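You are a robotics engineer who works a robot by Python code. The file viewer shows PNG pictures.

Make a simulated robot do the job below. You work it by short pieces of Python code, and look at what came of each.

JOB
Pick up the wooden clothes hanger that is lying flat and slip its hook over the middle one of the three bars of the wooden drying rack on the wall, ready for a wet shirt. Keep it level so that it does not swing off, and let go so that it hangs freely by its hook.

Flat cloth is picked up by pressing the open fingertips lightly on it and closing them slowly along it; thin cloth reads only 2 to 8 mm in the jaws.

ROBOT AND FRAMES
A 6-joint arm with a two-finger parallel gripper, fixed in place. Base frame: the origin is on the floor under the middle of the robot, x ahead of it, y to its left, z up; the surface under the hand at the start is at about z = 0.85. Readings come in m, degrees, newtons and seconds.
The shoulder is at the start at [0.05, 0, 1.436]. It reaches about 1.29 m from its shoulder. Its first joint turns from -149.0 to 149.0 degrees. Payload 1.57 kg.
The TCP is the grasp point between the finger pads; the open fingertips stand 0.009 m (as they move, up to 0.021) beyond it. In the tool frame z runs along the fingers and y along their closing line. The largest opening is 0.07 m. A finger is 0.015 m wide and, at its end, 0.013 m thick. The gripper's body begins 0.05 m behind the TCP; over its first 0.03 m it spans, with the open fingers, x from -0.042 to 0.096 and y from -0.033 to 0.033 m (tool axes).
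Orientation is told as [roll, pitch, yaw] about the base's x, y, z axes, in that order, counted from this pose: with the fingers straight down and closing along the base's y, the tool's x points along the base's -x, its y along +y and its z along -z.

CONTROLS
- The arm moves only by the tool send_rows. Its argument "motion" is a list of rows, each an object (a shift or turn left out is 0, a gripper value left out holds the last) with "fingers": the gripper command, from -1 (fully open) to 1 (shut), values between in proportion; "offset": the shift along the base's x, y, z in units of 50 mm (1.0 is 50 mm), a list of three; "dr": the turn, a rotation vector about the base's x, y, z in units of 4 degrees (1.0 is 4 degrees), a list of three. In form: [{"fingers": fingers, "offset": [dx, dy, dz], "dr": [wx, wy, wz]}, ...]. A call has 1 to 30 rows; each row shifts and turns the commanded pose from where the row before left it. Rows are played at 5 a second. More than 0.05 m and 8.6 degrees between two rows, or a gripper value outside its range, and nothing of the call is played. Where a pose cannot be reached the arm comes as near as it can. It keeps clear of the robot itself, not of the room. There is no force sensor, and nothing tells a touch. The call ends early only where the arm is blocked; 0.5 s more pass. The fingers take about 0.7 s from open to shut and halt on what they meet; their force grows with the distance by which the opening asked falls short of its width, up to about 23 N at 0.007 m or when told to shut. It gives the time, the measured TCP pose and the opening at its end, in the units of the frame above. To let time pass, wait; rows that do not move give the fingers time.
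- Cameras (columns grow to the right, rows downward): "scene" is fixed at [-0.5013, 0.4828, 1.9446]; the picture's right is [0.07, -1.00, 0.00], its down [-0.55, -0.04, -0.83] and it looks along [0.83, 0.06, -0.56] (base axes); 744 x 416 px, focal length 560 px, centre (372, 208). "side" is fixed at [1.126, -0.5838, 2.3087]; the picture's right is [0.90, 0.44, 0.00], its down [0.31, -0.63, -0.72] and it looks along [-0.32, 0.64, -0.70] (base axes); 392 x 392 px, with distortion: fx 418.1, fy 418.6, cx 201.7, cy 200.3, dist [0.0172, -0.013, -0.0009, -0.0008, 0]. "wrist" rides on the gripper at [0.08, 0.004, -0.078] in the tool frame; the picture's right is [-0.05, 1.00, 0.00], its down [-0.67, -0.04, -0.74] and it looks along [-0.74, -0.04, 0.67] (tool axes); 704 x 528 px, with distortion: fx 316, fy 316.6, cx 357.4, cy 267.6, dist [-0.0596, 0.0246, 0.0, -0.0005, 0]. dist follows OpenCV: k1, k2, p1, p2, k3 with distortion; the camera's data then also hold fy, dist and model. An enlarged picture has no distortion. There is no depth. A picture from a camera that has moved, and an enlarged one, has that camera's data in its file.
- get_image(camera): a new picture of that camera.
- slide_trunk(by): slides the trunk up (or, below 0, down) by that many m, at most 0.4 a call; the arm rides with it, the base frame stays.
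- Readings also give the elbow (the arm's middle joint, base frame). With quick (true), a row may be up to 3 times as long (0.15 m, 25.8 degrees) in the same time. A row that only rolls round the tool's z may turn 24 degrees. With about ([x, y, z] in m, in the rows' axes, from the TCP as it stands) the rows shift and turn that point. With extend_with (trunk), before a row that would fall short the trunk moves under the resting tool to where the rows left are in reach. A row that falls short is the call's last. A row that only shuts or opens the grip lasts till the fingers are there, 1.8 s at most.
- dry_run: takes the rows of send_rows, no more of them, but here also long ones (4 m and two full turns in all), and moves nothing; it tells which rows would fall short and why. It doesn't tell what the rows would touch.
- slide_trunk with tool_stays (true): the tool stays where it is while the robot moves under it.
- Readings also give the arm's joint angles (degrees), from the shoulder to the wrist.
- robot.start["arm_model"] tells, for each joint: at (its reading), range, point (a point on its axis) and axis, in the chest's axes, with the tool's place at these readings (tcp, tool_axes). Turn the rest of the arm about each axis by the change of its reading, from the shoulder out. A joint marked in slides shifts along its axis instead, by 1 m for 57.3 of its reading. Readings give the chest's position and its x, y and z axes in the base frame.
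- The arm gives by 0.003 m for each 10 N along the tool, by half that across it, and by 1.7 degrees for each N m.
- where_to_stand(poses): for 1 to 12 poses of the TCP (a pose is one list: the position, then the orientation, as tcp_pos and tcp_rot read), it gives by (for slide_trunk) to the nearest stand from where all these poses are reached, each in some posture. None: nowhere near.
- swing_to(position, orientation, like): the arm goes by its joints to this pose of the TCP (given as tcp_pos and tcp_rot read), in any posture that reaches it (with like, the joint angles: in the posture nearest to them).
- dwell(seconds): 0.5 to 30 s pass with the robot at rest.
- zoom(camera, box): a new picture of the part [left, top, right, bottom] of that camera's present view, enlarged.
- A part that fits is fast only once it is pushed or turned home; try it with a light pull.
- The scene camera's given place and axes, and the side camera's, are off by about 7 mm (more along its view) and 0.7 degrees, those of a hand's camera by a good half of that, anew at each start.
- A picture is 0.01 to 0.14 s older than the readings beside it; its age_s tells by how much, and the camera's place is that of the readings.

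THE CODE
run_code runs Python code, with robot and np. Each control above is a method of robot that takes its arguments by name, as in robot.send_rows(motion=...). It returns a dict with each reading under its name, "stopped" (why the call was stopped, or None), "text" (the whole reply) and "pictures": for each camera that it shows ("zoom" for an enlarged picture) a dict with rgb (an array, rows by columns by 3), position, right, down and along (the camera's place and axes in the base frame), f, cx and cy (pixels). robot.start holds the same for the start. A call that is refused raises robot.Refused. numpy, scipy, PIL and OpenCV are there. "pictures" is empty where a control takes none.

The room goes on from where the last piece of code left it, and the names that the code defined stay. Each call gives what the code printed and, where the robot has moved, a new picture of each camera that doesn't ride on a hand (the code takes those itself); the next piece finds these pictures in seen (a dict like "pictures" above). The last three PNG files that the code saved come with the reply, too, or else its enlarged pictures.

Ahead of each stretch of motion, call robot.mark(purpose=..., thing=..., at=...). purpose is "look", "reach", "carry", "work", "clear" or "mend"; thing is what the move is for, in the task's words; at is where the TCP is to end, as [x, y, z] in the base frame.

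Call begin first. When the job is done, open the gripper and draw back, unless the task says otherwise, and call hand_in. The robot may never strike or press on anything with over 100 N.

Request:
begin()

```text
The code runs in /workdir/runs/start0.
time: 0.0
tcp_pos: [0.9029, -0.2273, 1.2511]
tcp_rot: [0.0, -0.1, -0.1]
opening: 0.0695
joint angles: [14.9, 0.0, 9.7, 13.4, 0.0, -90.0, -14.9]
elbow: [0.8086, -0.2016, 1.4369]
trunk travel left (down, up): [-0.931, 0.039]
chest position: [-0.0005, -0.0001, 1.4366]
chest axes: [[1.0, 0.0, 0.0], [0.0, 1.0, 0.0], [0.0, 0.0, 1.0]]
at 0 s; pictures: scene, side
```

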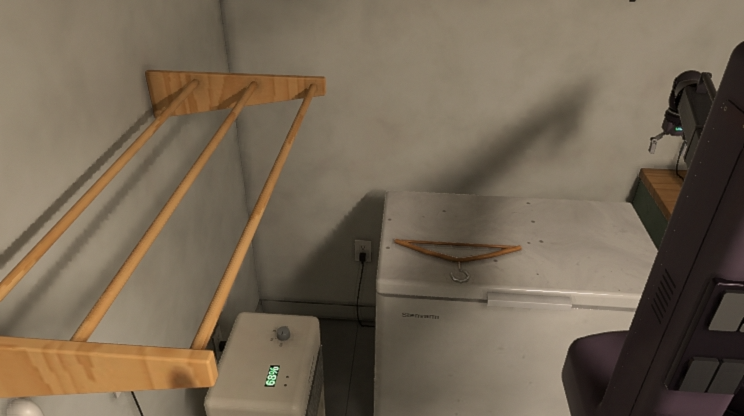

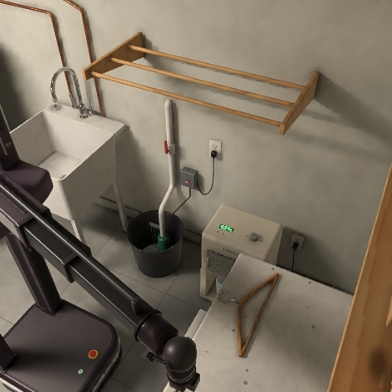

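```python
import json
for k,v in robot.start.items():
    if k!='pictures': print(k, v)
for k,v in robot.start['pictures'].items():
    print(k,{a:b for a,b in v.items() if a!='rgb'})
from PIL import Image
w=robot.get_image(camera='wrist')
print(w['text'])
Image.fromarray(w['pictures']['wrist']['rgb']).save('w0.png')
z1=robot.zoom(camera='scene',box=[385,215,535,300])
Image.fromarray(z1['pictures']['zoom']['rgb']).save('z1.png')
z2=robot.zoom(camera='side',box=[200,265,300,365])
Image.fromarray(z2['pictures']['zoom']['rgb']).save('z2.png')
for z in (z1,z2): print(z['text'],{a:b for a,b in z['pictures']['zoom'].items() if a!='rgb'},z['pictures']['zoom']['rgb'].shape)
```

```text
stopped None
text time: 0.0
tcp_pos: [0.9029, -0.2273, 1.2511]
tcp_rot: [0.0, -0.1, -0.1]
opening: 0.0695
joint angles: [14.9, 0.0, 9.7, 13.4, 0.0, -90.0, -14.9]
elbow: [0.8086, -0.2016, 1.4369]
trunk travel left (down, up): [-0.931, 0.039]
chest position: [-0.0005, -0.0001, 1.4366]
chest axes: [[1.0, 0.0, 0.0], [0.0, 1.0, 0.0], [0.0, 0.0, 1.0]]
time 0.0
tcp_pos [0.9029, -0.2273, 1.2511]
tcp_rot [0.0, -0.1, -0.1]
opening 0.0695
joint angles [14.9, 0.0, 9.7, 13.4, 0.0, -90.0, -14.9]
elbow [0.8086, -0.2016, 1.4369]
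trunk travel left (down, up) [-0.931, 0.039]
chest position [-0.0005, -0.0001, 1.4366]
chest axes [[1.0, 0.0, 0.0], [0.0, 1.0, 0.0], [0.0, 0.0, 1.0]]
arm_model {'at': [14.91, 0.01, 9.66, 13.41, 0.0, -90.0, -14.92], 'range': [[-147.0, 147.0], [0.0, 0.0], [0.0, 18.0], [0.0, 18.0], [-164.0, 164.0], [-115.0, 115.0], [-172.0, 172.0]], 'point': [[0.05, 0.0, -0.1098], [0.05, 0.0, 0.0002], [0.5608, -0.1361, 0.0002], [0.8063, -0.2014, 0.0002], [0.8063, -0.2014, 0.0002], [0.9029, -0.2272, 0.0002], [0.9029, -0.2272, -0.0648]], 'axis': [[0.0, 0.0, -1.0], [0.0, 0.0, 0.0], [0.9663, -0.2574, 0.0], [0.9663, -0.2574, 0.0], [0.9663, -0.2574, 0.0], [-0.2574, -0.9663, 0.0001], [0.0, 0.0, -1.0]], 'slides': [False, False, True, True, False, False, False], 'tcp': [0.9029, -0.2272, -0.1859], 'tool_axes': [[-1.0, -0.0001, 0.0], [-0.0001, 1.0, 0.0], [0.0, 0.0, -1.0]]}
scene {'position': array([-0.5013,  0.4828,  1.9446]), 'right': array([ 0.07  , -0.9975,  0.    ]), 'down': array([-0.5545, -0.0389, -0.8313]), 'along': array([ 0.8293,  0.0582, -0.5558]), 'f': 560.0, 'cx': 372.0, 'cy': 208.0, 'age_s': 0.106}
wrist {'position': array([ 0.8229, -0.2225,  1.3268]), 'right': array([ 5.340e-02,  9.986e-01, -8.000e-04]), 'down': array([ 0.6664, -0.035 ,  0.7448]), 'along': array([ 0.7437, -0.0404, -0.6673]), 'f': 316.0, 'cx': 357.4, 'cy': 267.6, 'fy': 316.6, 'dist': array([-0.0596,  0.0246,  0.    , -0.0005,  0.    ]), 'model': 'radial', 'age_s': 0.114}
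side {'position': array([ 1.126 , -0.5838,  2.3087]), 'right': array([0.897 , 0.4421, 0.    ]), 'down': array([ 0.3085, -0.6259, -0.7163]), 'along': array([-0.3167,  0.6425, -0.6978]), 'f': 418.1, 'cx': 201.7, 'cy': 200.3, 'fy': 418.6, 'dist': array([ 0.0172, -0.013 , -0.0009, -0.0008,  0.    ]), 'model': 'radial', 'age_s': 0.124}
taken
4.89 times; it has an f, cx and cy of its own {'position': array([-0.5013,  0.4828,  1.9446]), 'right': array([ 0.07  , -0.9975,  0.    ]), 'down': array([-0.5545, -0.0389, -0.8313]), 'along': array([ 0.8293,  0.0582, -0.5558]), 'f': 2740.8, 'cx': -58.7, 'cy': -34.3, 'age_s': 0.106} (416, 744, 3)
3.92 times; it has an f, cx and cy of its own {'position': array([ 1.126 , -0.5838,  2.3087]), 'right': array([0.897 , 0.4421, 0.    ]), 'down': array([ 0.3085, -0.6259, -0.7163]), 'along': array([-0.3167,  0.6425, -0.6978]), 'f': 1640.8, 'cx': 6.4, 'cy': -253.2, 'age_s': 0.124} (392, 392, 3)
at 0 s; pictures: w0.png, z1.png, z2.png
```

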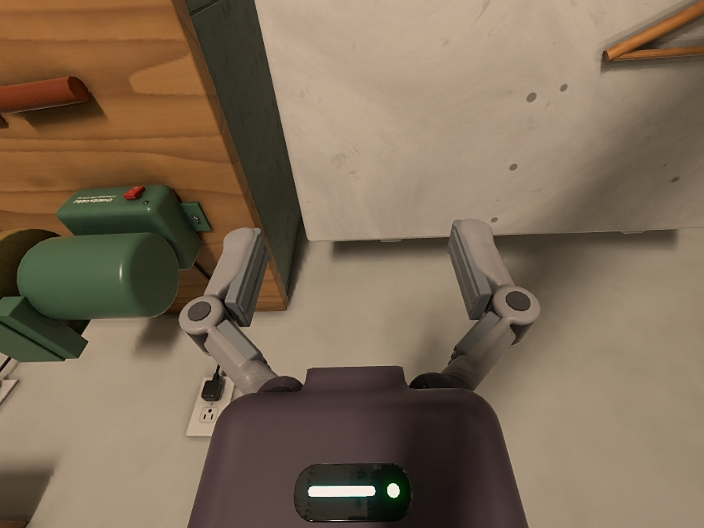

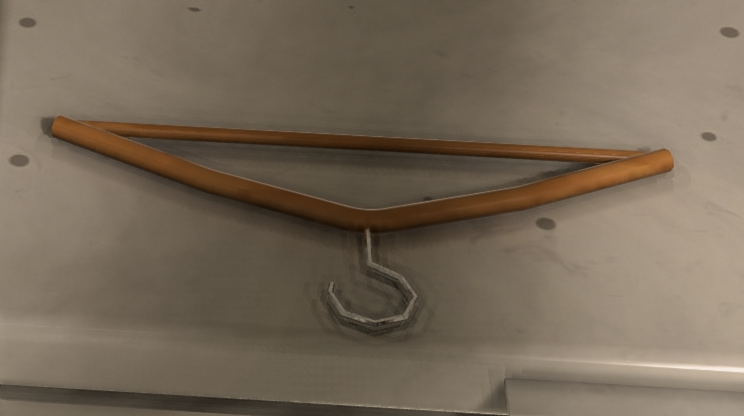

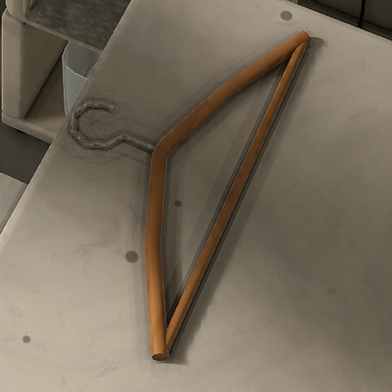

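```python
import cv2
def cam(p): return {a:b for a,b in p.items() if a!='rgb'}
def ray(c,uv):
    u,v=uv
    if 'dist' in c and c['dist'] is not None:
        K=np.array([[c['f'],0,c['cx']],[0,c.get('fy',c['f']),c['cy']],[0,0,1.]])
        x,y=cv2.undistortPoints(np.array([[[u,v]]],float),K,np.array(c['dist']))[0,0]
    else:
        x=(u-c['cx'])/c['f']; y=(v-c['cy'])/c.get('fy',c['f'])
    d=np.array(c['along'])+x*np.array(c['right'])+y*np.array(c['down'])
    return np.array(c['position']),d/np.linalg.norm(d)
def proj(c,P):
    P=np.atleast_2d(P)-np.array(c['position'])
    q=np.stack([P@c['right'],P@c['down'],P@c['along']],1)
    K=np.array([[c['f'],0,c['cx']],[0,c.get('fy',c['f']),c['cy']],[0,0,1.]])
    return cv2.projectPoints(q,np.zeros(3),np.zeros(3),K,np.array(c.get('dist',np.zeros(5)),float))[0][:,0]
def tri(*obs):
    A=np.zeros((3,3));b=np.zeros(3);rs=[ray(c,uv) for c,uv in obs]
    for o,d in rs:
        M=np.eye(3)-np.outer(d,d);A+=M;b+=M@o
    P=np.linalg.solve(A,b)
    return P,[float(np.linalg.norm(np.cross(P-o,d))) for o,d in rs]
def onz(c,uv,z):
    o,d=ray(c,uv); return o+d*(z-o[2])/d[2]
np.set_printoptions(precision=4,suppress=True)
Z1=cam(z1['pictures']['zoom']);Z2=cam(z2['pictures']['zoom']);W0=cam(w['pictures']['wrist'])
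for n,a,b in [('left end',(57,125),(304,37)),('right end',(670,160),(160,355)),('neck',(367,229),(154,149)),('hook tip',(332,284),(113,107)),('bend',(370,264),(124,137))]:
    print(n,tri((Z1,a),(Z2,b)),onz(Z1,a,.86),onz(Z2,b,.86))
print(tri((Z1,(670,160)),(Z2,(160,355)),(W0,(606,57))))
za=robot.zoom(camera='scene',box=[135,40,345,158]); Image.fromarray(za['pictures']['zoom']['rgb']).save('za.png')
zb=robot.zoom(camera='side',box=[245,55,335,145]); Image.fromarray(zb['pictures']['zoom']['rgb']).resize((784,784),Image.LANCZOS).save('zb.png')
zc=robot.zoom(camera='side',box=[72,15,162,105]); Image.fromarray(zc['pictures']['zoom']['rgb']).resize((784,784),Image.LANCZOS).save('zc.png')
ZA,ZB,ZC=[cam(z['pictures']['zoom']) for z in (za,zb,zc)]
```

```text
left end (array([0.9505, 0.5056, 0.8458]), [0.003067493969722127, 0.003067493969722043]) [0.935  0.5076 0.86  ] [0.9513 0.4915 0.86  ]
right end (array([0.9466, 0.1056, 0.8427]), [0.001721019707421441, 0.0017210197074214151]) [0.9254 0.1127 0.86  ] [0.948  0.0958 0.86  ]
neck (array([0.8582, 0.3065, 0.844 ]), [0.0032074394251222784, 0.0032074394251223617]) [0.8414 0.3114 0.86  ] [0.86   0.2934 0.86  ]
hook tip (array([0.8008, 0.3319, 0.8464]), [0.0025940991014757964, 0.0025940991014758354]) [0.787  0.3356 0.86  ] [0.8029 0.3206 0.86  ]
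bend (array([0.8249, 0.3064, 0.8432]), [0.003247957095971315, 0.003247957095971344]) [0.8075 0.3115 0.86  ] [0.8272 0.2929 0.86  ]
(array([0.9508, 0.1048, 0.8425]), [0.0021328420380263844, 0.005087660642922826, 0.005844345716684046])
at 0 s; pictures: za.png, zb.png, zc.png
```

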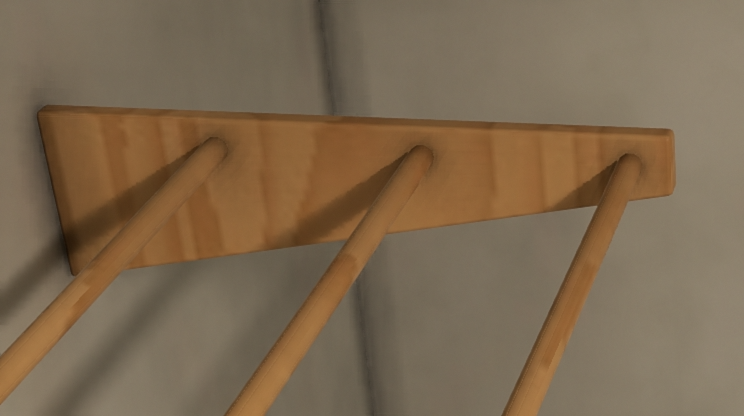

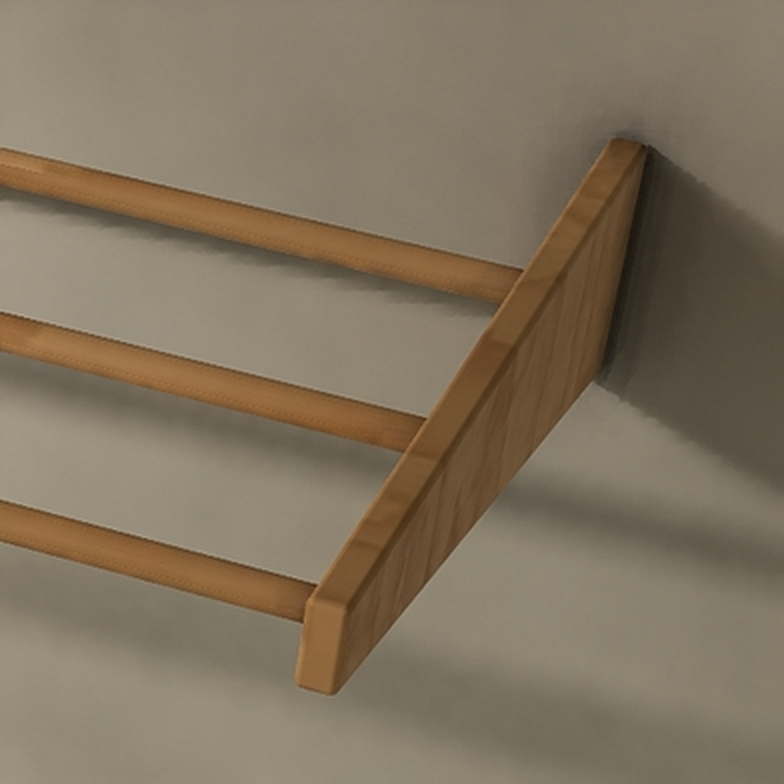

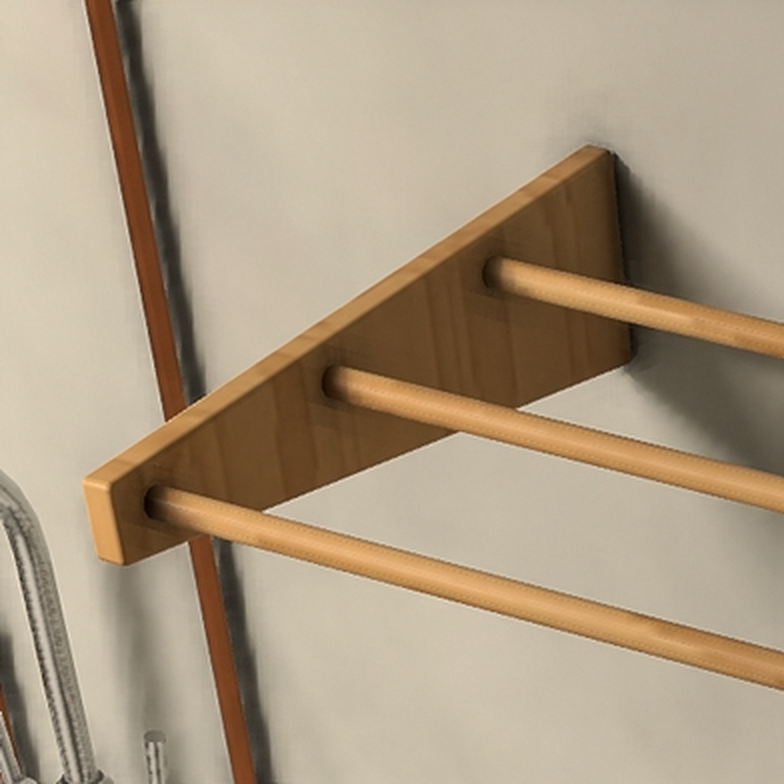

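```python
SC=cam(robot.start['pictures']['scene']);SD=cam(robot.start['pictures']['side'])
zd=robot.zoom(camera='scene',box=[0,270,250,410]); Image.fromarray(zd['pictures']['zoom']['rgb']).save('zd.png'); ZD=cam(zd['pictures']['zoom'])
def plane(*obs):
    ds=np.array([ray(c,uv)[1] for c,uv in obs]); o=ray(*obs[0])[0]
    n=np.linalg.svd(ds)[2][-1]; return n,n@o
def h(uv): return (uv[0]/2-.25,uv[1]/2-.25)
bars={'in':[plane((ZA,(214,150)),(SC,(0,291))),plane((ZC,h((495,271))),(ZB,h((515,286))))],
'mid':[plane((ZA,(420,158)),(SC,(79,338))),plane((ZC,h((335,382))),(ZB,h((412,435))))],
'out':[plane((ZA,(629,165)),(SC,(200,346))),plane((ZC,h((155,502))),(ZB,h((305,602))))]}
for k,(p,q) in bars.items():
    for x in (0,0.4,0.8):
        print(k,np.linalg.solve(np.array([p[0],q[0],[1,0,0]]),[p[1],q[1],x]))
print('far bracket tip top',tri((ZA,(671,131)),(ZB,h((310,597)))))
print('far bracket wall top',tri((ZA,(40,111)),(ZB,h((612,140)))))
print('far bracket tip bottom',tri((ZA,(672,194)),(ZB,h((297,686)))))
print('near bracket tip top',tri((SC,(213,351)),(ZC,h((108,482)))))
```

```text
in [0.     1.0286 1.4267]
in [0.4    1.0232 1.4268]
in [0.8    1.0178 1.4269]
mid [0.     0.8771 1.427 ]
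mid [0.4    0.873  1.4265]
mid [0.8    0.8689 1.426 ]
out [0.     0.7224 1.4306]
out [0.4    0.7211 1.4285]
out [0.8    0.7198 1.4263]
far bracket tip top (array([0.8155, 0.6927, 1.4461]), [0.0012989770393086347, 0.001298977039308328])
far bracket wall top (array([0.8208, 1.147 , 1.4452]), [0.0007666965719964624, 0.0007666965719969889])
far bracket tip bottom (array([0.8153, 0.6943, 1.3997]), [0.0016748743055923778, 0.0016748743055923258])
near bracket tip top (array([-0.069 ,  0.6984,  1.4494]), [0.0019380667973616882, 0.0019380667973613983])
at 0 s; pictures: zd.png
```

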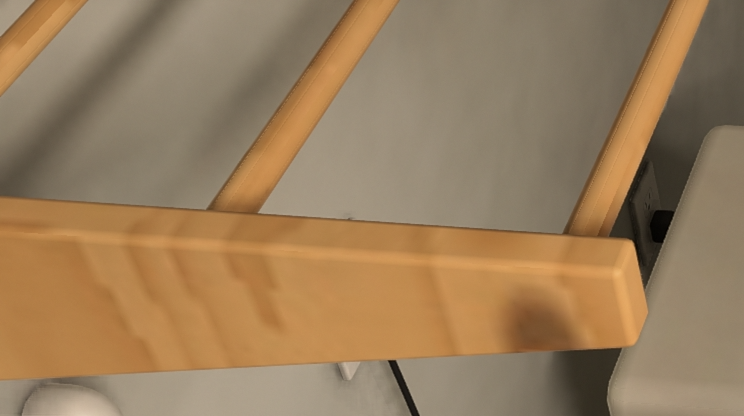

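```python
def R_(o,dr=(0,0,0),f=None):
    r={'offset':[float(x)/0.05 for x in o],'dr':[float(x)/4 for x in dr]}
    if f is not None: r['fingers']=float(f)
    return r
for rows in ([R_((0,0,-0.02))]*15,[R_((0.045/15,0.533/15,0),(0,0,6))]*15,[R_((0.045/15,0.533/15,-0.27/15),(0,0,-6))]*15):
    print(robot.dry_run(motion=rows)['text']);print()
print(robot.where_to_stand(poses=[[0.95,0.305,0.865,0,0,90]])['text'])
print(robot.where_to_stand(poses=[[0.95,0.305,0.865,0,0,90],[0.95,0.305,0.95,0,0,90]])['text'])
print('pipe top',tri((SC,(18,408)),(SD,(168,102))))
z=robot.zoom(camera='side',box=[0,172,220,392]); Image.fromarray(z['pictures']['zoom']['rgb']).resize((784,784),Image.LANCZOS).save('ze.png')
z=robot.zoom(camera='scene',box=[398,232,522,301]); Image.fromarray(z['pictures']['zoom']['rgb']).resize((1488,832),Image.LANCZOS).save('zf.png'); ZF=cam(z['pictures']['zoom'])
```

```text
would fall short: row 1, 2, 3, 4, 5, 6, 7, 8, 9, 10, 11, 12, 13, 14, 15 (row 1: the arm can't take that pose from this posture; short by 0.02 m and 0.0 degrees; the last pose is in reach with the trunk moved by -0.3 m; with extend_with the robot looks for a place from which the rows are in reach)

every row is in reach

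would fall short: row 1, 2, 3, 4, 5, 6, 7, 8, 9, 10, 11, 12, 13, 14, 15 (row 1: the arm can't take that pose from this posture; short by 0.038 m and 6.0 degrees; no clear posture reaches the last pose from here; with extend_with the robot looks for a place from which the rows are in reach)

by: None
by: None
pipe top (array([0.074 , 1.1421, 1.1023]), [0.006053728486224522, 0.006053728486224466])
at 0 s; pictures: scene, side, ze.png, zf.png
```

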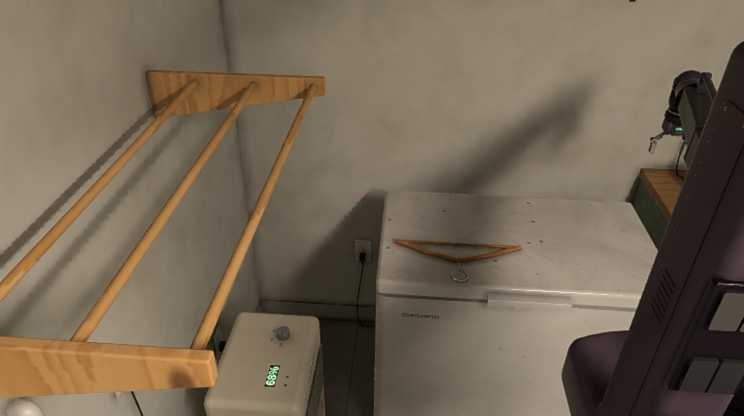

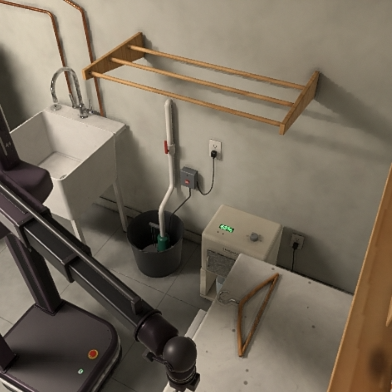

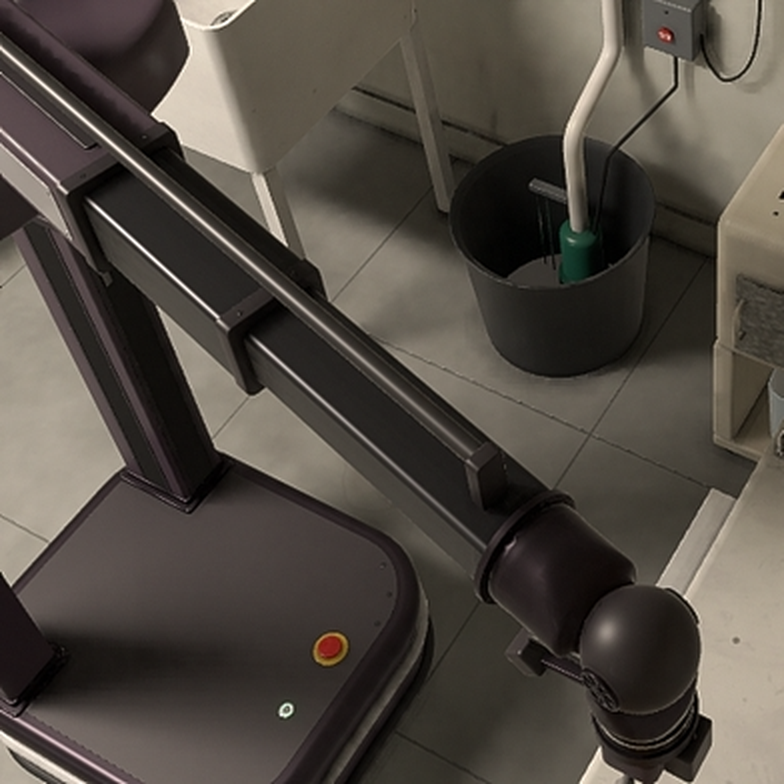

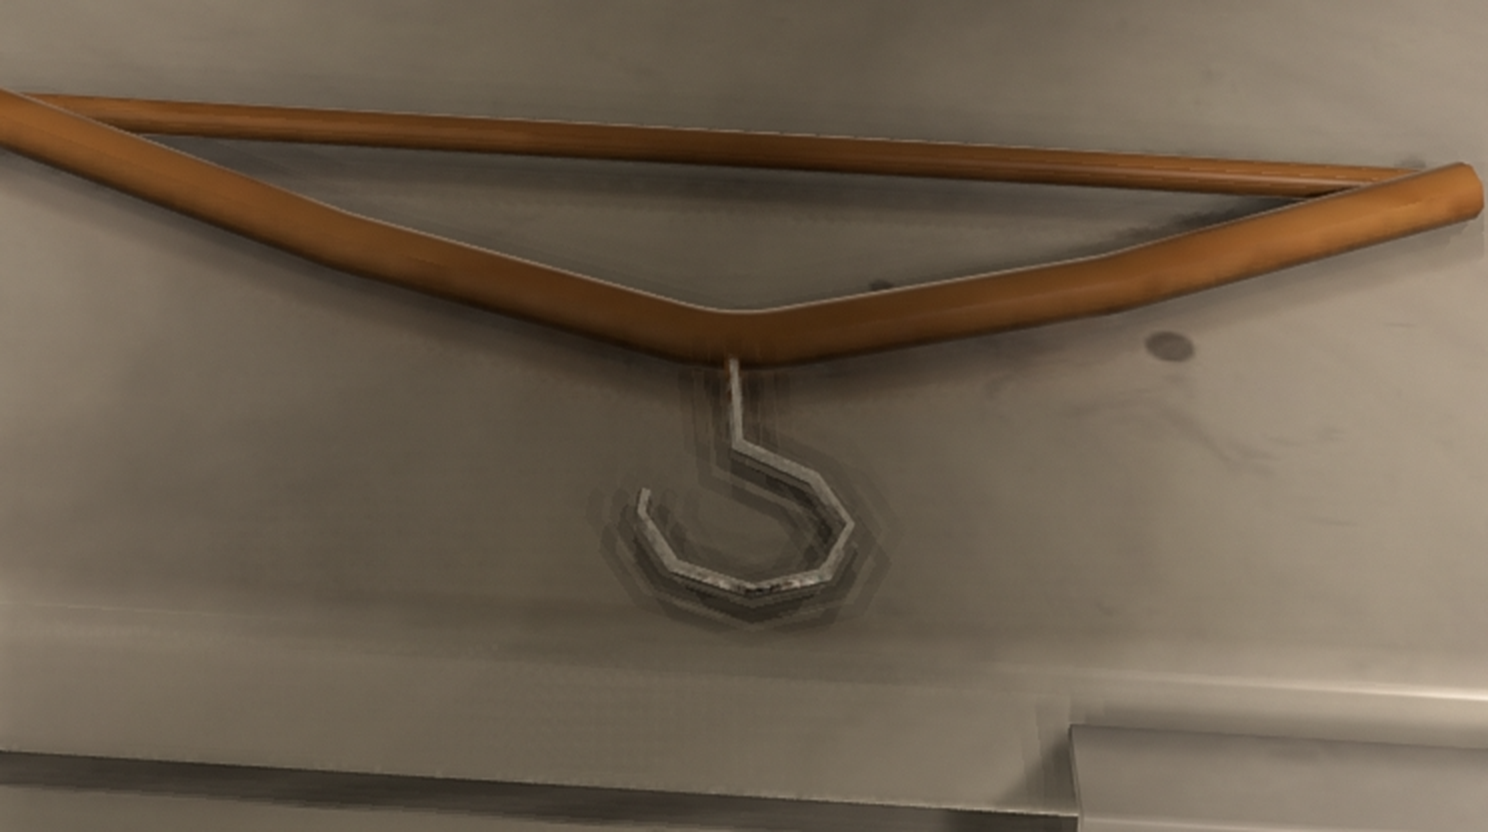

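```python
for p in ([0.95,0.305,0.865,0,0,-90],[0.95,0.305,0.865,0,0,0],[0.95,0.305,0.8511,0,0,90],[0.95,0.305,0.9511,0,0,90],[0.95,0.305,0.9511,0,0,-90],[0.95,0.305,1.2511,0,0,90],[0.95,0.305,1.2511,0,0,-90],[0.95,0.305,1.0,0,0,90]):
    print(p,robot.where_to_stand(poses=[p])['text'])
for rows in ([R_((0.045/15,0.533/15,0),(0,0,-6))]*15,[R_((0.045/15,0.533/15,0),(0,0,6))]*15+[R_((0,0,-0.385))],[R_((0.045/15,0.533/15,0),(0,0,-6))]*15+[R_((0,0,-0.385))],[R_((0,0,-0.002))]*10):
    print(robot.dry_run(motion=rows)['text']);print()
pts=[(733,360),(738,443),(811,476),(848,523),(826,575),(754,590),(677,569),(641,513),(647,490)]
hk=np.array([onz(ZF,h(p),0.844) for p in pts]);print(hk-hk[0])
print(hk[0],[onz(ZF,h(p),0.844)-hk[0] for p in [(725,130),(725,166),(735,311),(735,368)]])
# bar diameter
for c,a,b in [(ZD,(244,160),(284,178))]:
    print(onz(c,a,1.427),onz(c,b,1.427))
```

```text
[0.95, 0.305, 0.865, 0, 0, -90] by: None
[0.95, 0.305, 0.865, 0, 0, 0] by: None
[0.95, 0.305, 0.8511, 0, 0, 90] by: -0.4
[0.95, 0.305, 0.9511, 0, 0, 90] by: -0.3
[0.95, 0.305, 0.9511, 0, 0, -90] by: -0.3
[0.95, 0.305, 1.2511, 0, 0, 90] by: 0.0
[0.95, 0.305, 1.2511, 0, 0, -90] by: 0.0
[0.95, 0.305, 1.0, 0, 0, 90] by: None
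every row is in reach

would fall short: row 16 (row 16: the arm can't take that pose from this posture; short by 0.382 m and 0.0 degrees; no clear posture reaches the last pose from here; with extend_with the robot looks for a place from which the rows are in reach)

would fall short: row 16 (row 16: the arm can't take that pose from this posture; short by 0.382 m and 0.0 degrees; no clear posture reaches the last pose from here; with extend_with the robot looks for a place from which the rows are in reach)

would fall short: row 2, 4, 6, 8, 10 (row 2: the arm can't take that pose from this posture; short by 0.004 m and 0.0 degrees; no clear posture reaches the last pose from here; with extend_with the robot looks for a place from which the rows are in reach)

[[ 0.      0.      0.    ]
 [-0.0332  0.0007  0.    ]
 [-0.0449 -0.0169  0.    ]
 [-0.0625 -0.0249  0.    ]
 [-0.0826 -0.018   0.    ]
 [-0.0895  0.0001  0.    ]
 [-0.0829  0.0186  0.    ]
 [-0.0622  0.0265  0.    ]
 [-0.0532  0.0246  0.    ]]
[0.8612 0.3087 0.844 ] [array([ 0.0981, -0.0036,  0.    ]), array([ 0.0821, -0.0027,  0.    ]), array([ 0.0202, -0.0017,  0.    ]), array([-0.0032, -0.0003,  0.    ])]
[-0.0188  0.8857  1.427 ] [-0.0277  0.8637  1.427 ]
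at 0 s; pictures: scene, side
```

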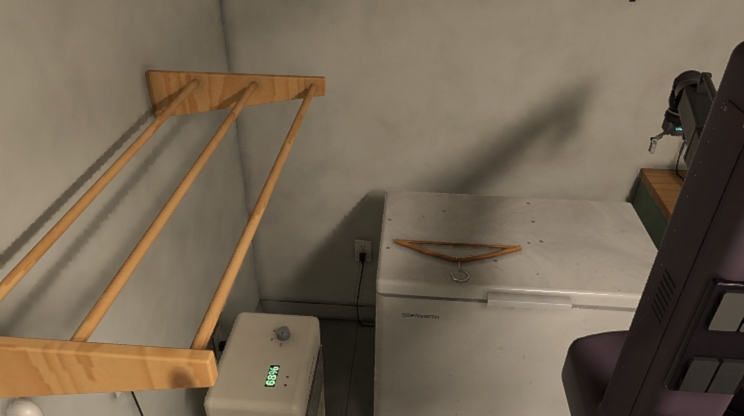

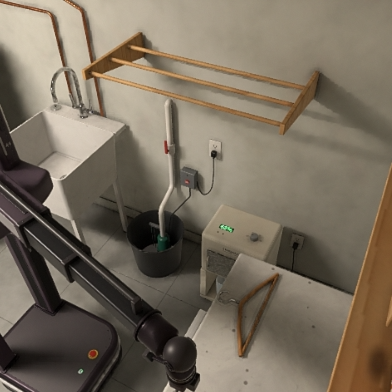

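```python
from scipy.spatial.transform import Rotation as Ro
R0=np.diag([-1.,1,-1]); L=0.1859
def Rtool(rpy): return Ro.from_euler('xyz',rpy,degrees=True).as_matrix()@R0
def ease(n,a=0.25):
    t=(np.arange(n)+.5)/n; v=np.minimum(1,np.minimum(t,1-t)/a); return np.cumsum(v)/v.sum()
def rows_from(P0,Q0,poses,f=None):
    rows=[]
    for i,(P,Q) in enumerate(poses):
        dr=Ro.from_matrix(Q@Q0.T).as_rotvec(degrees=True)
        rows.append(R_(P-P0,dr,None if f is None else (f[i] if np.ndim(f) else f))); P0,Q0=P,Q
    return rows
def Rz(a): return Ro.from_euler('z',a,degrees=True).as_matrix()
def Ry(a): return Ro.from_euler('y',a,degrees=True).as_matrix()
P0=np.array([0.9029,-0.2273,1.2507]);Q0=Rtool([0,0,0])
Pg=np.array([0.950,0.306,1.2507])
reach=[(P0+(Pg-P0)*s,Rz(89.5*s)@Q0) for s in ease(16)]
def carry(W0_,W1_,yaw0,yaw1,th1=90,n=26,bow=-20):
    out=[]
    for s in ease(n):
        Q=Rz(yaw0+(yaw1-yaw0)*s+bow*np.sin(np.pi*s))@Ry(th1*s)@Rz(90)@R0
        Wc=W0_+(W1_-W0_)*s
        out.append((Wc+L*Q[:,2],Q))
    return out
Wg=Pg+[0,0,L]
for xw in (0.33,0.356,0.39):
    c=carry(Wg,np.array([xw,0.82,Wg[2]]),-0.5,0,n=20)
    Pe,Qe=c[-1]
    extra=[(Pe+[0,0.053,0],Qe),(Pe+[0.06,0.053,0],Qe)]
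    rows=rows_from(P0,Q0,reach[3::4]+c+extra)
    print(xw,Pe,robot.dry_run(motion=rows)['text'])
```

```text
0.33 [0.1441 0.82   1.4366] would fall short: row 8 (row 8: the arm can't take that pose from this posture; short by 0.013 m and 1.0 degrees; another posture of the arm reaches the last pose; with extend_with the robot looks for a place from which the rows are in reach)
0.356 [0.1701 0.82   1.4366] every row is in reach
0.39 [0.2041 0.82   1.4366] would fall short: row 16, 17, 18, 19, 20, 21, 22, 23, 24, 25, 26 (row 16: the arm would meet the robot's body; short by 0.037 m and 3.0 degrees; another posture of the arm reaches the last pose; with extend_with the robot looks for a place from which the rows are in reach)
at 0 s; pictures: scene, side
```

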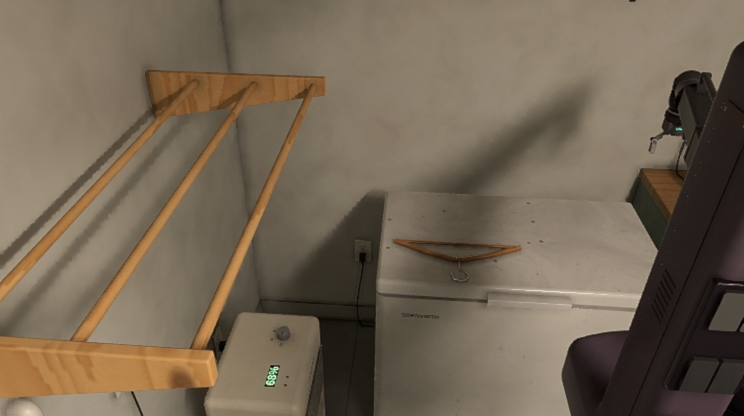

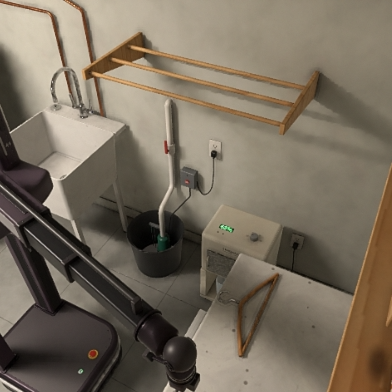

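```python
def ik(P,Q):
    Wc=P-L*Q[:,2]; psi=np.degrees(np.arctan2(Wc[1],Wc[0]-0.05)); r=np.hypot(Wc[1],Wc[0]-0.05)
    q=Rz(-psi)@Q; z=q[:,2]
    bend=np.degrees(np.arccos(z[0])); roll=np.degrees(np.arctan2(z[1],-z[2]))
    Qn=Ro.from_euler('x',roll,degrees=True).as_matrix()@Ry(bend-90)@R0
    j7=np.degrees(np.arctan2(q[:,0]@Qn[:,1],q[:,0]@Qn[:,0]))
    return np.array([psi,r,roll,bend,j7,Wc[2]])
for bow in (-20,-30):
    c=carry(Wg,np.array([0.33,0.82,Wg[2]]),-0.5,0,n=24,bow=bow)
    print(np.array([ik(*p) for p in c])[::2].round(2))
    Pe,Qe=c[-1]
    extra=[(Pe+[0,0.053,0],Qe),(Pe+[0.06,0.053,0],Qe)]
    rows=rows_from(P0,Q0,reach[3::4]+c+extra)
    print(Pe,robot.dry_run(motion=rows)['text'])
```

```text
[[ 18.97   0.95   0.14  90.39 -70.24   1.44]
 [ 20.53   0.93   1.5   93.44 -66.33   1.44]
 [ 23.81   0.91   5.47  98.88 -58.21   1.44]
 [ 28.87   0.87  13.72 104.7  -46.11   1.44]
 [ 34.55   0.84  24.52 107.85 -33.89   1.44]
 [ 40.56   0.82  36.15 108.43 -23.4    1.44]
 [ 46.8    0.81  47.59 107.63 -15.46   1.44]
 [ 53.12   0.81  58.53 106.71  -9.98   1.44]
 [ 59.38   0.82  69.09 106.56  -6.21   1.44]
 [ 65.18   0.84  79.08 107.35  -3.29   1.44]
 [ 69.04   0.86  86.05 108.28  -1.24   1.44]
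 [ 70.92   0.87  89.56 108.79  -0.14   1.44]]
[0.1441 0.82   1.4366] every row is in reach
[[ 18.97   0.95   0.14  90.39 -70.1    1.44]
 [ 20.53   0.93   1.58  93.4  -65.02   1.44]
 [ 23.81   0.91   6.01  98.53 -54.63   1.44]
 [ 28.87   0.87  15.26 103.09 -39.7    1.44]
 [ 34.55   0.84  26.76 104.09 -25.77   1.44]
 [ 40.56   0.82  38.32 102.46 -15.27   1.44]
 [ 46.8    0.81  49.22 100.25  -8.73   1.44]
 [ 53.12   0.81  59.56  99.28  -5.41   1.44]
 [ 59.38   0.82  69.64 100.54  -3.88   1.44]
 [ 65.18   0.84  79.27 103.86  -2.6    1.44]
 [ 69.04   0.86  86.08 106.98  -1.15   1.44]
 [ 70.92   0.87  89.56 108.64  -0.14   1.44]]
[0.1441 0.82   1.4366] every row is in reach
at 0 s; pictures: scene, side
```

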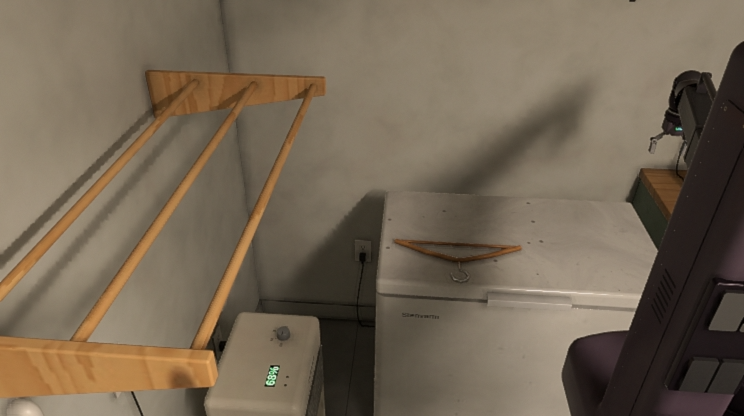

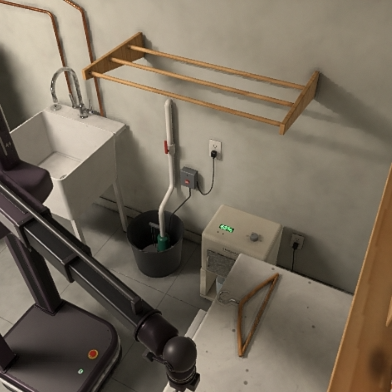

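```python
robot.mark(purpose='reach',thing='wooden clothes hanger',at=[0.950,0.306,0.865])
rows=rows_from(P0,Q0,reach,f=np.linspace(-1,-0.15,16))
r=robot.send_rows(motion=rows);print(r['text'])
w1=robot.get_image(camera='wrist')['pictures']['wrist'];W1=cam(w1);Image.fromarray(w1['rgb']).save('w1.png')
if r['stopped'] is None:
    r=robot.slide_trunk(by=-0.31);print(r['text'])
    w2=robot.get_image(camera='wrist')['pictures']['wrist'];W2=cam(w2);Image.fromarray(w2['rgb']).save('w2.png')
    print(W1,W2)
```

```text
time: 2.1
tcp_pos: [0.9169, -0.0703, 1.2497]
tcp_rot: [0.0, 0.1, 25.8]
opening: 0.0599
joint angles: [4.6, 0.0, 9.4, 13.0, -0.2, -90.1, -30.5]
elbow: [0.8149, -0.0626, 1.4376]
out of reach, approached as far as the arm can: row 6 (row 6: the arm can't take that pose from this posture; short by 0.022 m and 4.0 degrees)
joints allow a turn about the tool's z of: [200.0, -140.0]
trunk travel left (down, up): [-0.931, 0.039]
chest position: [-0.0005, -0.0004, 1.4366]
chest axes: [[1.0, 0.0, 0.0], [0.0, 1.0, 0.0002], [0.0, -0.0002, 1.0]]
time: 6.0
tcp_pos: [0.9163, -0.0691, 0.9394]
tcp_rot: [0.0, 0.1, 25.8]
opening: 0.0599
joint angles: [4.6, 0.0, 9.4, 12.9, -0.2, -90.1, -30.5]
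elbow: [0.8187, -0.0623, 1.1253]
trunk travel left (down, up): [-0.621, 0.349]
chest position: [-0.0007, -0.0008, 1.1252]
chest axes: [[1.0, 0.0, 0.0], [0.0, 1.0, 0.0], [0.0, 0.0, 1.0]]
{'position': array([ 0.8436, -0.1014,  1.3286]), 'right': array([-0.3885,  0.9215, -0.0016]), 'down': array([0.6166, 0.2612, 0.7427]), 'along': array([ 0.6849,  0.2874, -0.6696]), 'f': 316.0, 'cx': 357.4, 'cy': 267.6, 'fy': 316.6, 'dist': array([-0.0596,  0.0246,  0.    , -0.0005,  0.    ]), 'model': 'radial', 'age_s': 0.116} {'position': array([ 0.8429, -0.1013,  1.0176]), 'right': array([-0.3882,  0.9216, -0.0023]), 'down': array([0.6153, 0.261 , 0.7438]), 'along': array([ 0.6861,  0.2873, -0.6684]), 'f': 316.0, 'cx': 357.4, 'cy': 267.6, 'fy': 316.6, 'dist': array([-0.0596,  0.0246,  0.    , -0.0005,  0.    ]), 'model': 'radial', 'age_s': 0.129}
at 6 s; pictures: scene, side, w1.png, w2.png
```

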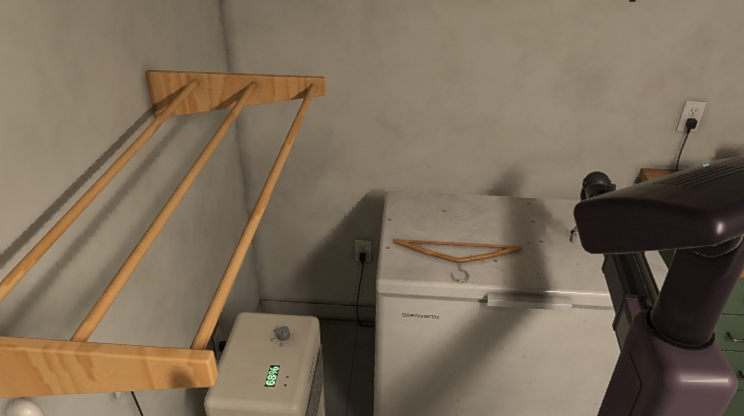

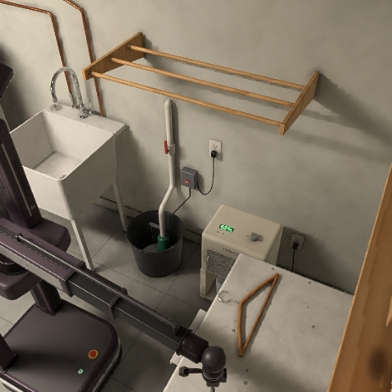

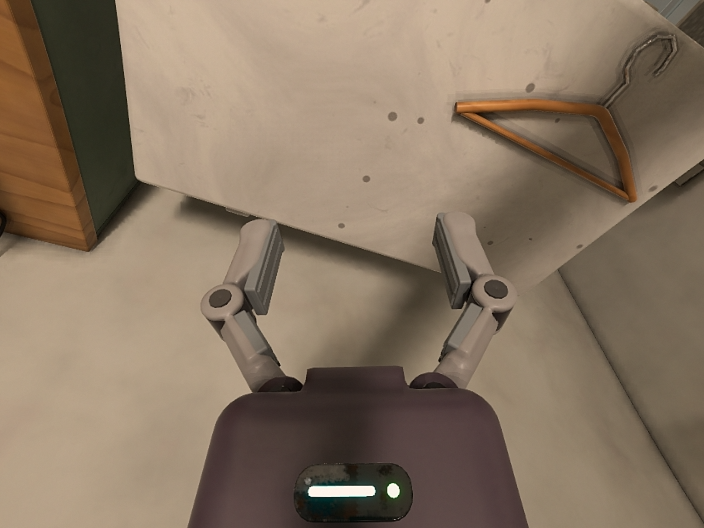

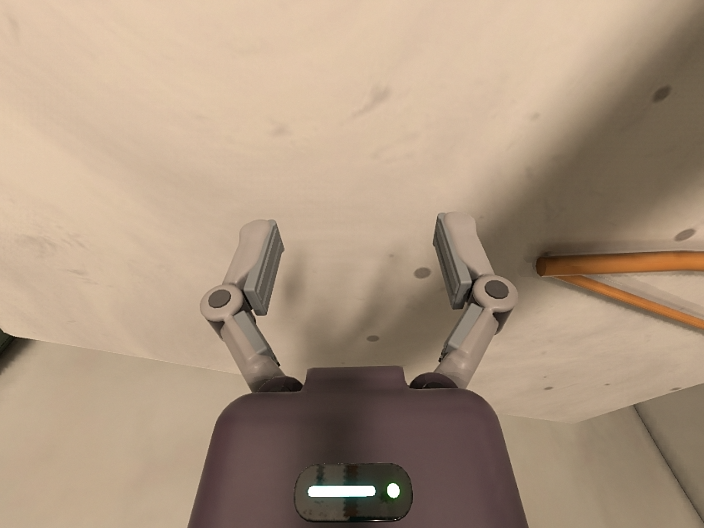

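```python
def blob(img,uv,rad=9):
    g=cv2.cvtColor(img,cv2.COLOR_RGB2GRAY).astype(float);u,v=map(int,uv)
    p=g[v-rad:v+rad+1,u-rad:u+rad+1];bg=np.median(np.r_[p[0],p[-1],p[:,0],p[:,-1]])
    m=np.clip(bg-p-0.35*(bg-p.min()),0,None);yy,xx=np.mgrid[-rad:rad+1,-rad:rad+1]
    return (u+(m*xx).sum()/m.sum(),v+(m*yy).sum()/m.sum())
i0=w['pictures']['wrist']['rgb'];i1=w1['rgb'];i2=w2['rgb']
print('spotA',tri((W0,blob(i0,(531,97))),(W1,blob(i1,(392,116))),(W2,blob(i2,(422,273),12))))
print('spotB',tri((W0,blob(i0,(513,167))),(W1,blob(i1,(366,179))),(W2,blob(i2,(373,338),10))))
print('spotC',tri((W1,blob(i1,(529,88))),(W2,blob(i2,(685,235),13))))
print('end',tri((W0,(605,57)),(W1,(456,107)),(W2,(539,266))))
for n,uv in [('left end',(633,200)),('neck',(606,106)),('hooktop',(668,36))]: print(n,onz(W1,uv,0.853))
Pc=np.array(r['tcp_pos']);Qc=Rtool(r['tcp_rot'])
for n in (12,14,16,20):
    Pg=np.array([0.950,0.306,Pc[2]])
    ps=[(Pc+(Pg-Pc)*s,Rz((89.5-25.8)*s)@Qc) for s in ease(n)]
    print(n,robot.dry_run(motion=rows_from(Pc,Qc,ps))['text'])
```

```text
spotA (array([1.0022, 0.0211, 0.8484]), [0.002542264910104425, 0.0008938693090037567, 0.0025166473832703897])
spotB (array([1.1167, 0.0294, 0.8462]), [0.0023099879524637306, 0.0009228727789402707, 0.0022158120889797734])
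spotC (array([0.8906, 0.1873, 0.8439]), [0.0008572795443520115, 0.0008572795443518747])
end (array([0.9532, 0.0981, 0.854 ]), [0.001779893583192444, 0.0011945774746843884, 0.0006856533227971429])
left end [0.9562 0.5034 0.853 ]
neck [0.8623 0.3014 0.853 ]
hooktop [0.7753 0.2948 0.853 ]
12 every row is in reach
14 every row is in reach
16 every row is in reach
20 every row is in reach
at 6 s; pictures: scene, side
```

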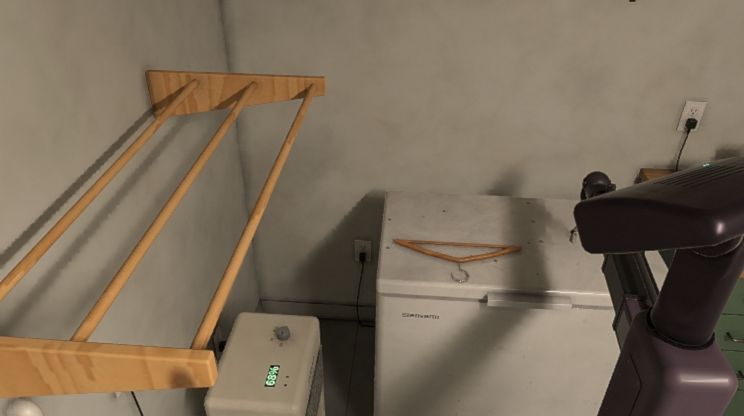

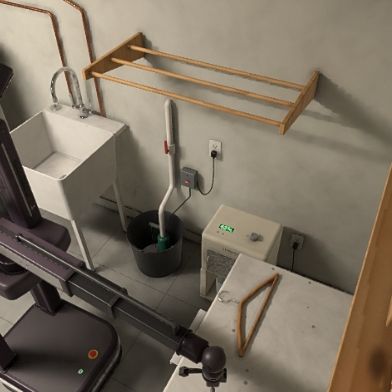

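```python
def go(poses,f=None,check=True):
    global r
    rows=rows_from(np.array(r['tcp_pos']),Rtool(r['tcp_rot']),poses,f)
    d=robot.dry_run(motion=rows)['text']
    if 'every row' not in d:
        print('NOT PLAYED:',d); return False
    r=robot.send_rows(motion=rows);print(r['text'])
    return r['stopped'] is None and 'out of reach' not in r['text']
robot.mark(purpose='reach',thing='wooden clothes hanger',at=[0.952,0.302,0.868])
Pg=np.array([0.952,0.302,Pc[2]])
ps=[(Pc+(Pg-Pc)*s,Rz((89.5-25.8)*s)@Qc) for s in ease(14)]
ok=go(ps,f=np.linspace(-0.7,-0.15,14))
w3=robot.get_image(camera='wrist')['pictures']['wrist'];W3=cam(w3);Image.fromarray(w3['rgb']).resize((1408,1056),Image.LANCZOS).save('w3.png');r3=dict(r)
print(W3)
```

```text
time: 9.8
tcp_pos: [0.9532, 0.3012, 0.9394]
tcp_rot: [0.2, 0.0, 89.8]
opening: 0.0405
joint angles: [-18.4, 0.0, 11.9, 15.1, 0.1, -90.1, -71.4]
elbow: [0.8597, 0.2679, 1.1301]
joints allow a turn about the tool's z of: [240.0, -100.0]
trunk travel left (down, up): [-0.621, 0.349]
chest position: [-0.0007, -0.0008, 1.1254]
chest axes: [[1.0, 0.0, 0.0], [0.0, 1.0, 0.0], [0.0, 0.0, 1.0]]
{'position': array([0.9483, 0.2205, 1.0173]), 'right': array([-0.9983,  0.0577,  0.002 ]), 'down': array([0.0399, 0.666 , 0.7448]), 'along': array([ 0.0417,  0.7436, -0.6672]), 'f': 316.0, 'cx': 357.4, 'cy': 267.6, 'fy': 316.6, 'dist': array([-0.0596,  0.0246,  0.    , -0.0005,  0.    ]), 'model': 'radial', 'age_s': 0.115}
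at 10 s; pictures: scene, side, w3.png
```

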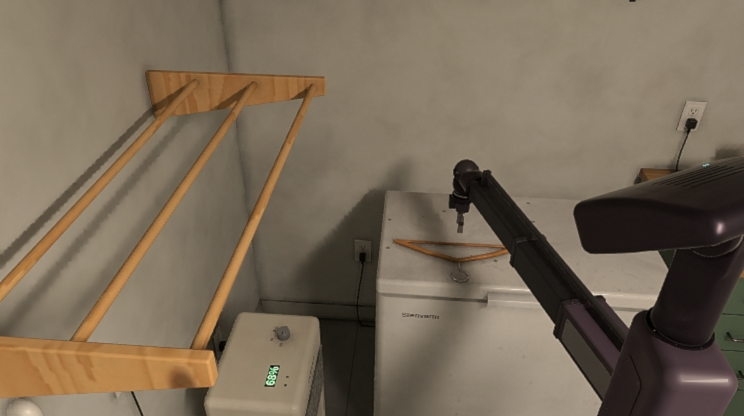

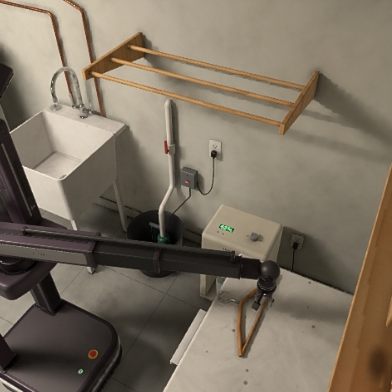

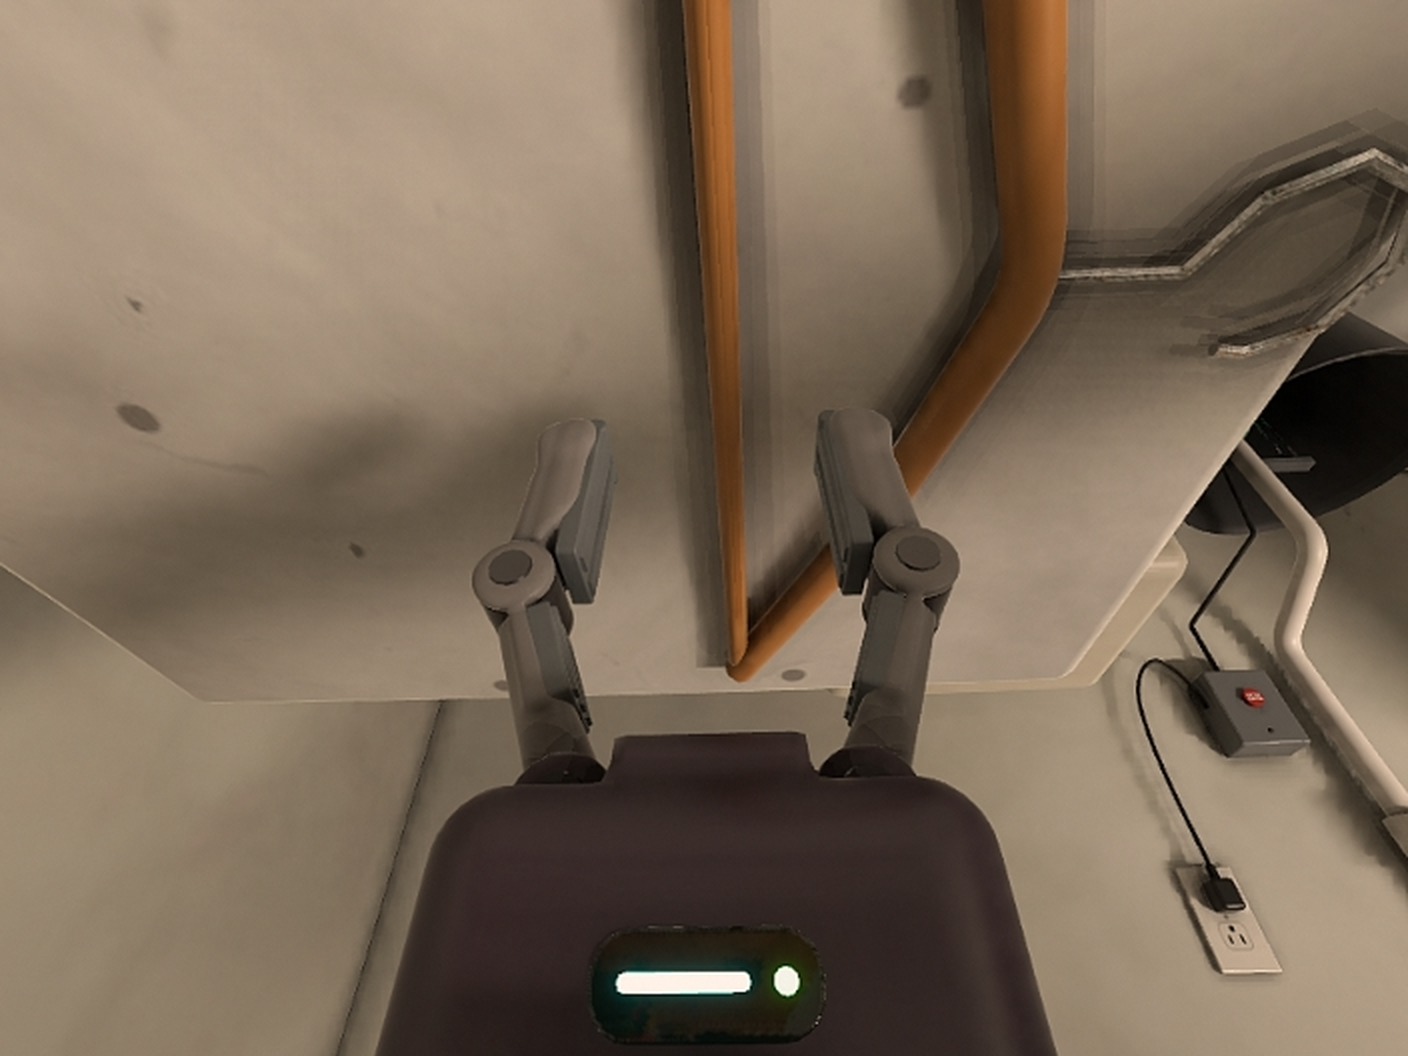

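```python
i3=w3['rgb']
print('spot in tri',tri((W3,blob(i3,(457,46),12)),(W1,blob(i1,(557,118),4)),(Z2,(178,203))))
print('neck',tri((W3,h((1060,275))),(W1,(606,106))),tri((W3,h((1060,275))),(Z1,(367,229)),(Z2,(154,149))))
print('left end',tri((W3,h((738,672))),(W1,(633,200))))
print('spot by left end',tri((W3,blob(i3,(396,337),8)),(W1,blob(i1,(653,188),5))))
for zz in (0.854,):
    for n,uv in [('bar top L',(683,0)),('bar top R',(731,0)),('bar mid L',(703,300)),('bar mid R',(738,300)),('bar low',(737,620)),('neck',(1060,275)),('bend',(1184,272)),('p2',(1266,197)),('p3',(1373,157)),('tip',(1221,349))]:
        print(n,onz(W3,h(uv),zz))
T=np.array(r3['tcp_pos']);Q=Rtool(r3['tcp_rot'])
def intool(c,uv,T,Q,ax,val):
    o,d=ray(c,uv);o=Q.T@(o-T);d=Q.T@d;return o+d*(val-o[ax])/d[ax]
for uv in [(604,421),(820,411),(616,478),(815,470),(578,602),(856,593)]:
    print(uv,intool(W3,h(uv),T,Q,0,0.0075),intool(W3,h(uv),T,Q,0,-0.0075))
z=robot.zoom(camera='wrist',box=[250,170,470,335]); Image.fromarray(z['pictures']['zoom']['rgb']).save('zg.png');ZG=cam(z['pictures']['zoom'])
```

```text
spot in tri (array([0.903 , 0.2586, 0.8433]), [0.003084766183939377, 0.0030914443528256255, 0.0016709912280061469])
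neck (array([0.8616, 0.3005, 0.856 ]), [0.0013981134343723034, 0.0013981134343723275]) (array([0.8568, 0.3064, 0.8456]), [0.0016785303846048002, 0.0032229367499126177, 0.0036799460658585538])
left end (array([0.9528, 0.4864, 0.8662]), [0.00027817810303592204, 0.0002781781030360211])
spot by left end (array([0.9252, 0.5134, 0.8556]), [0.0003674864753029353, 0.0003674864753025718])
bar top L [0.9556 0.2402 0.854 ]
bar top R [0.9459 0.2408 0.854 ]
bar mid L [0.9563 0.3055 0.854 ]
bar mid R [0.9467 0.306  0.854 ]
bar low [0.9519 0.4604 0.854 ]
neck [0.8595 0.303  0.854 ]
bend [0.8256 0.3035 0.854 ]
p2 [0.8145 0.285  0.854 ]
p3 [0.7947 0.2775 0.854 ]
tip [0.8026 0.3282 0.854 ]
(604, 421) [ 0.0075 -0.0204  0.0179] [-0.0075 -0.0255  0.0376]
(820, 411) [0.0075 0.0204 0.0182] [-0.0075  0.0236  0.0378]
(616, 478) [ 0.0075 -0.0163  0.0019] [-0.0075 -0.0207  0.0182]
(815, 470) [0.0075 0.0178 0.0019] [-0.0075  0.0204  0.0183]
(578, 602) [ 0.0075 -0.0191 -0.0242] [-0.0075 -0.024  -0.0131]
(856, 593) [ 0.0075  0.0209 -0.0241] [-0.0075  0.0242 -0.0131]
at 10 s; pictures: zg.png
```

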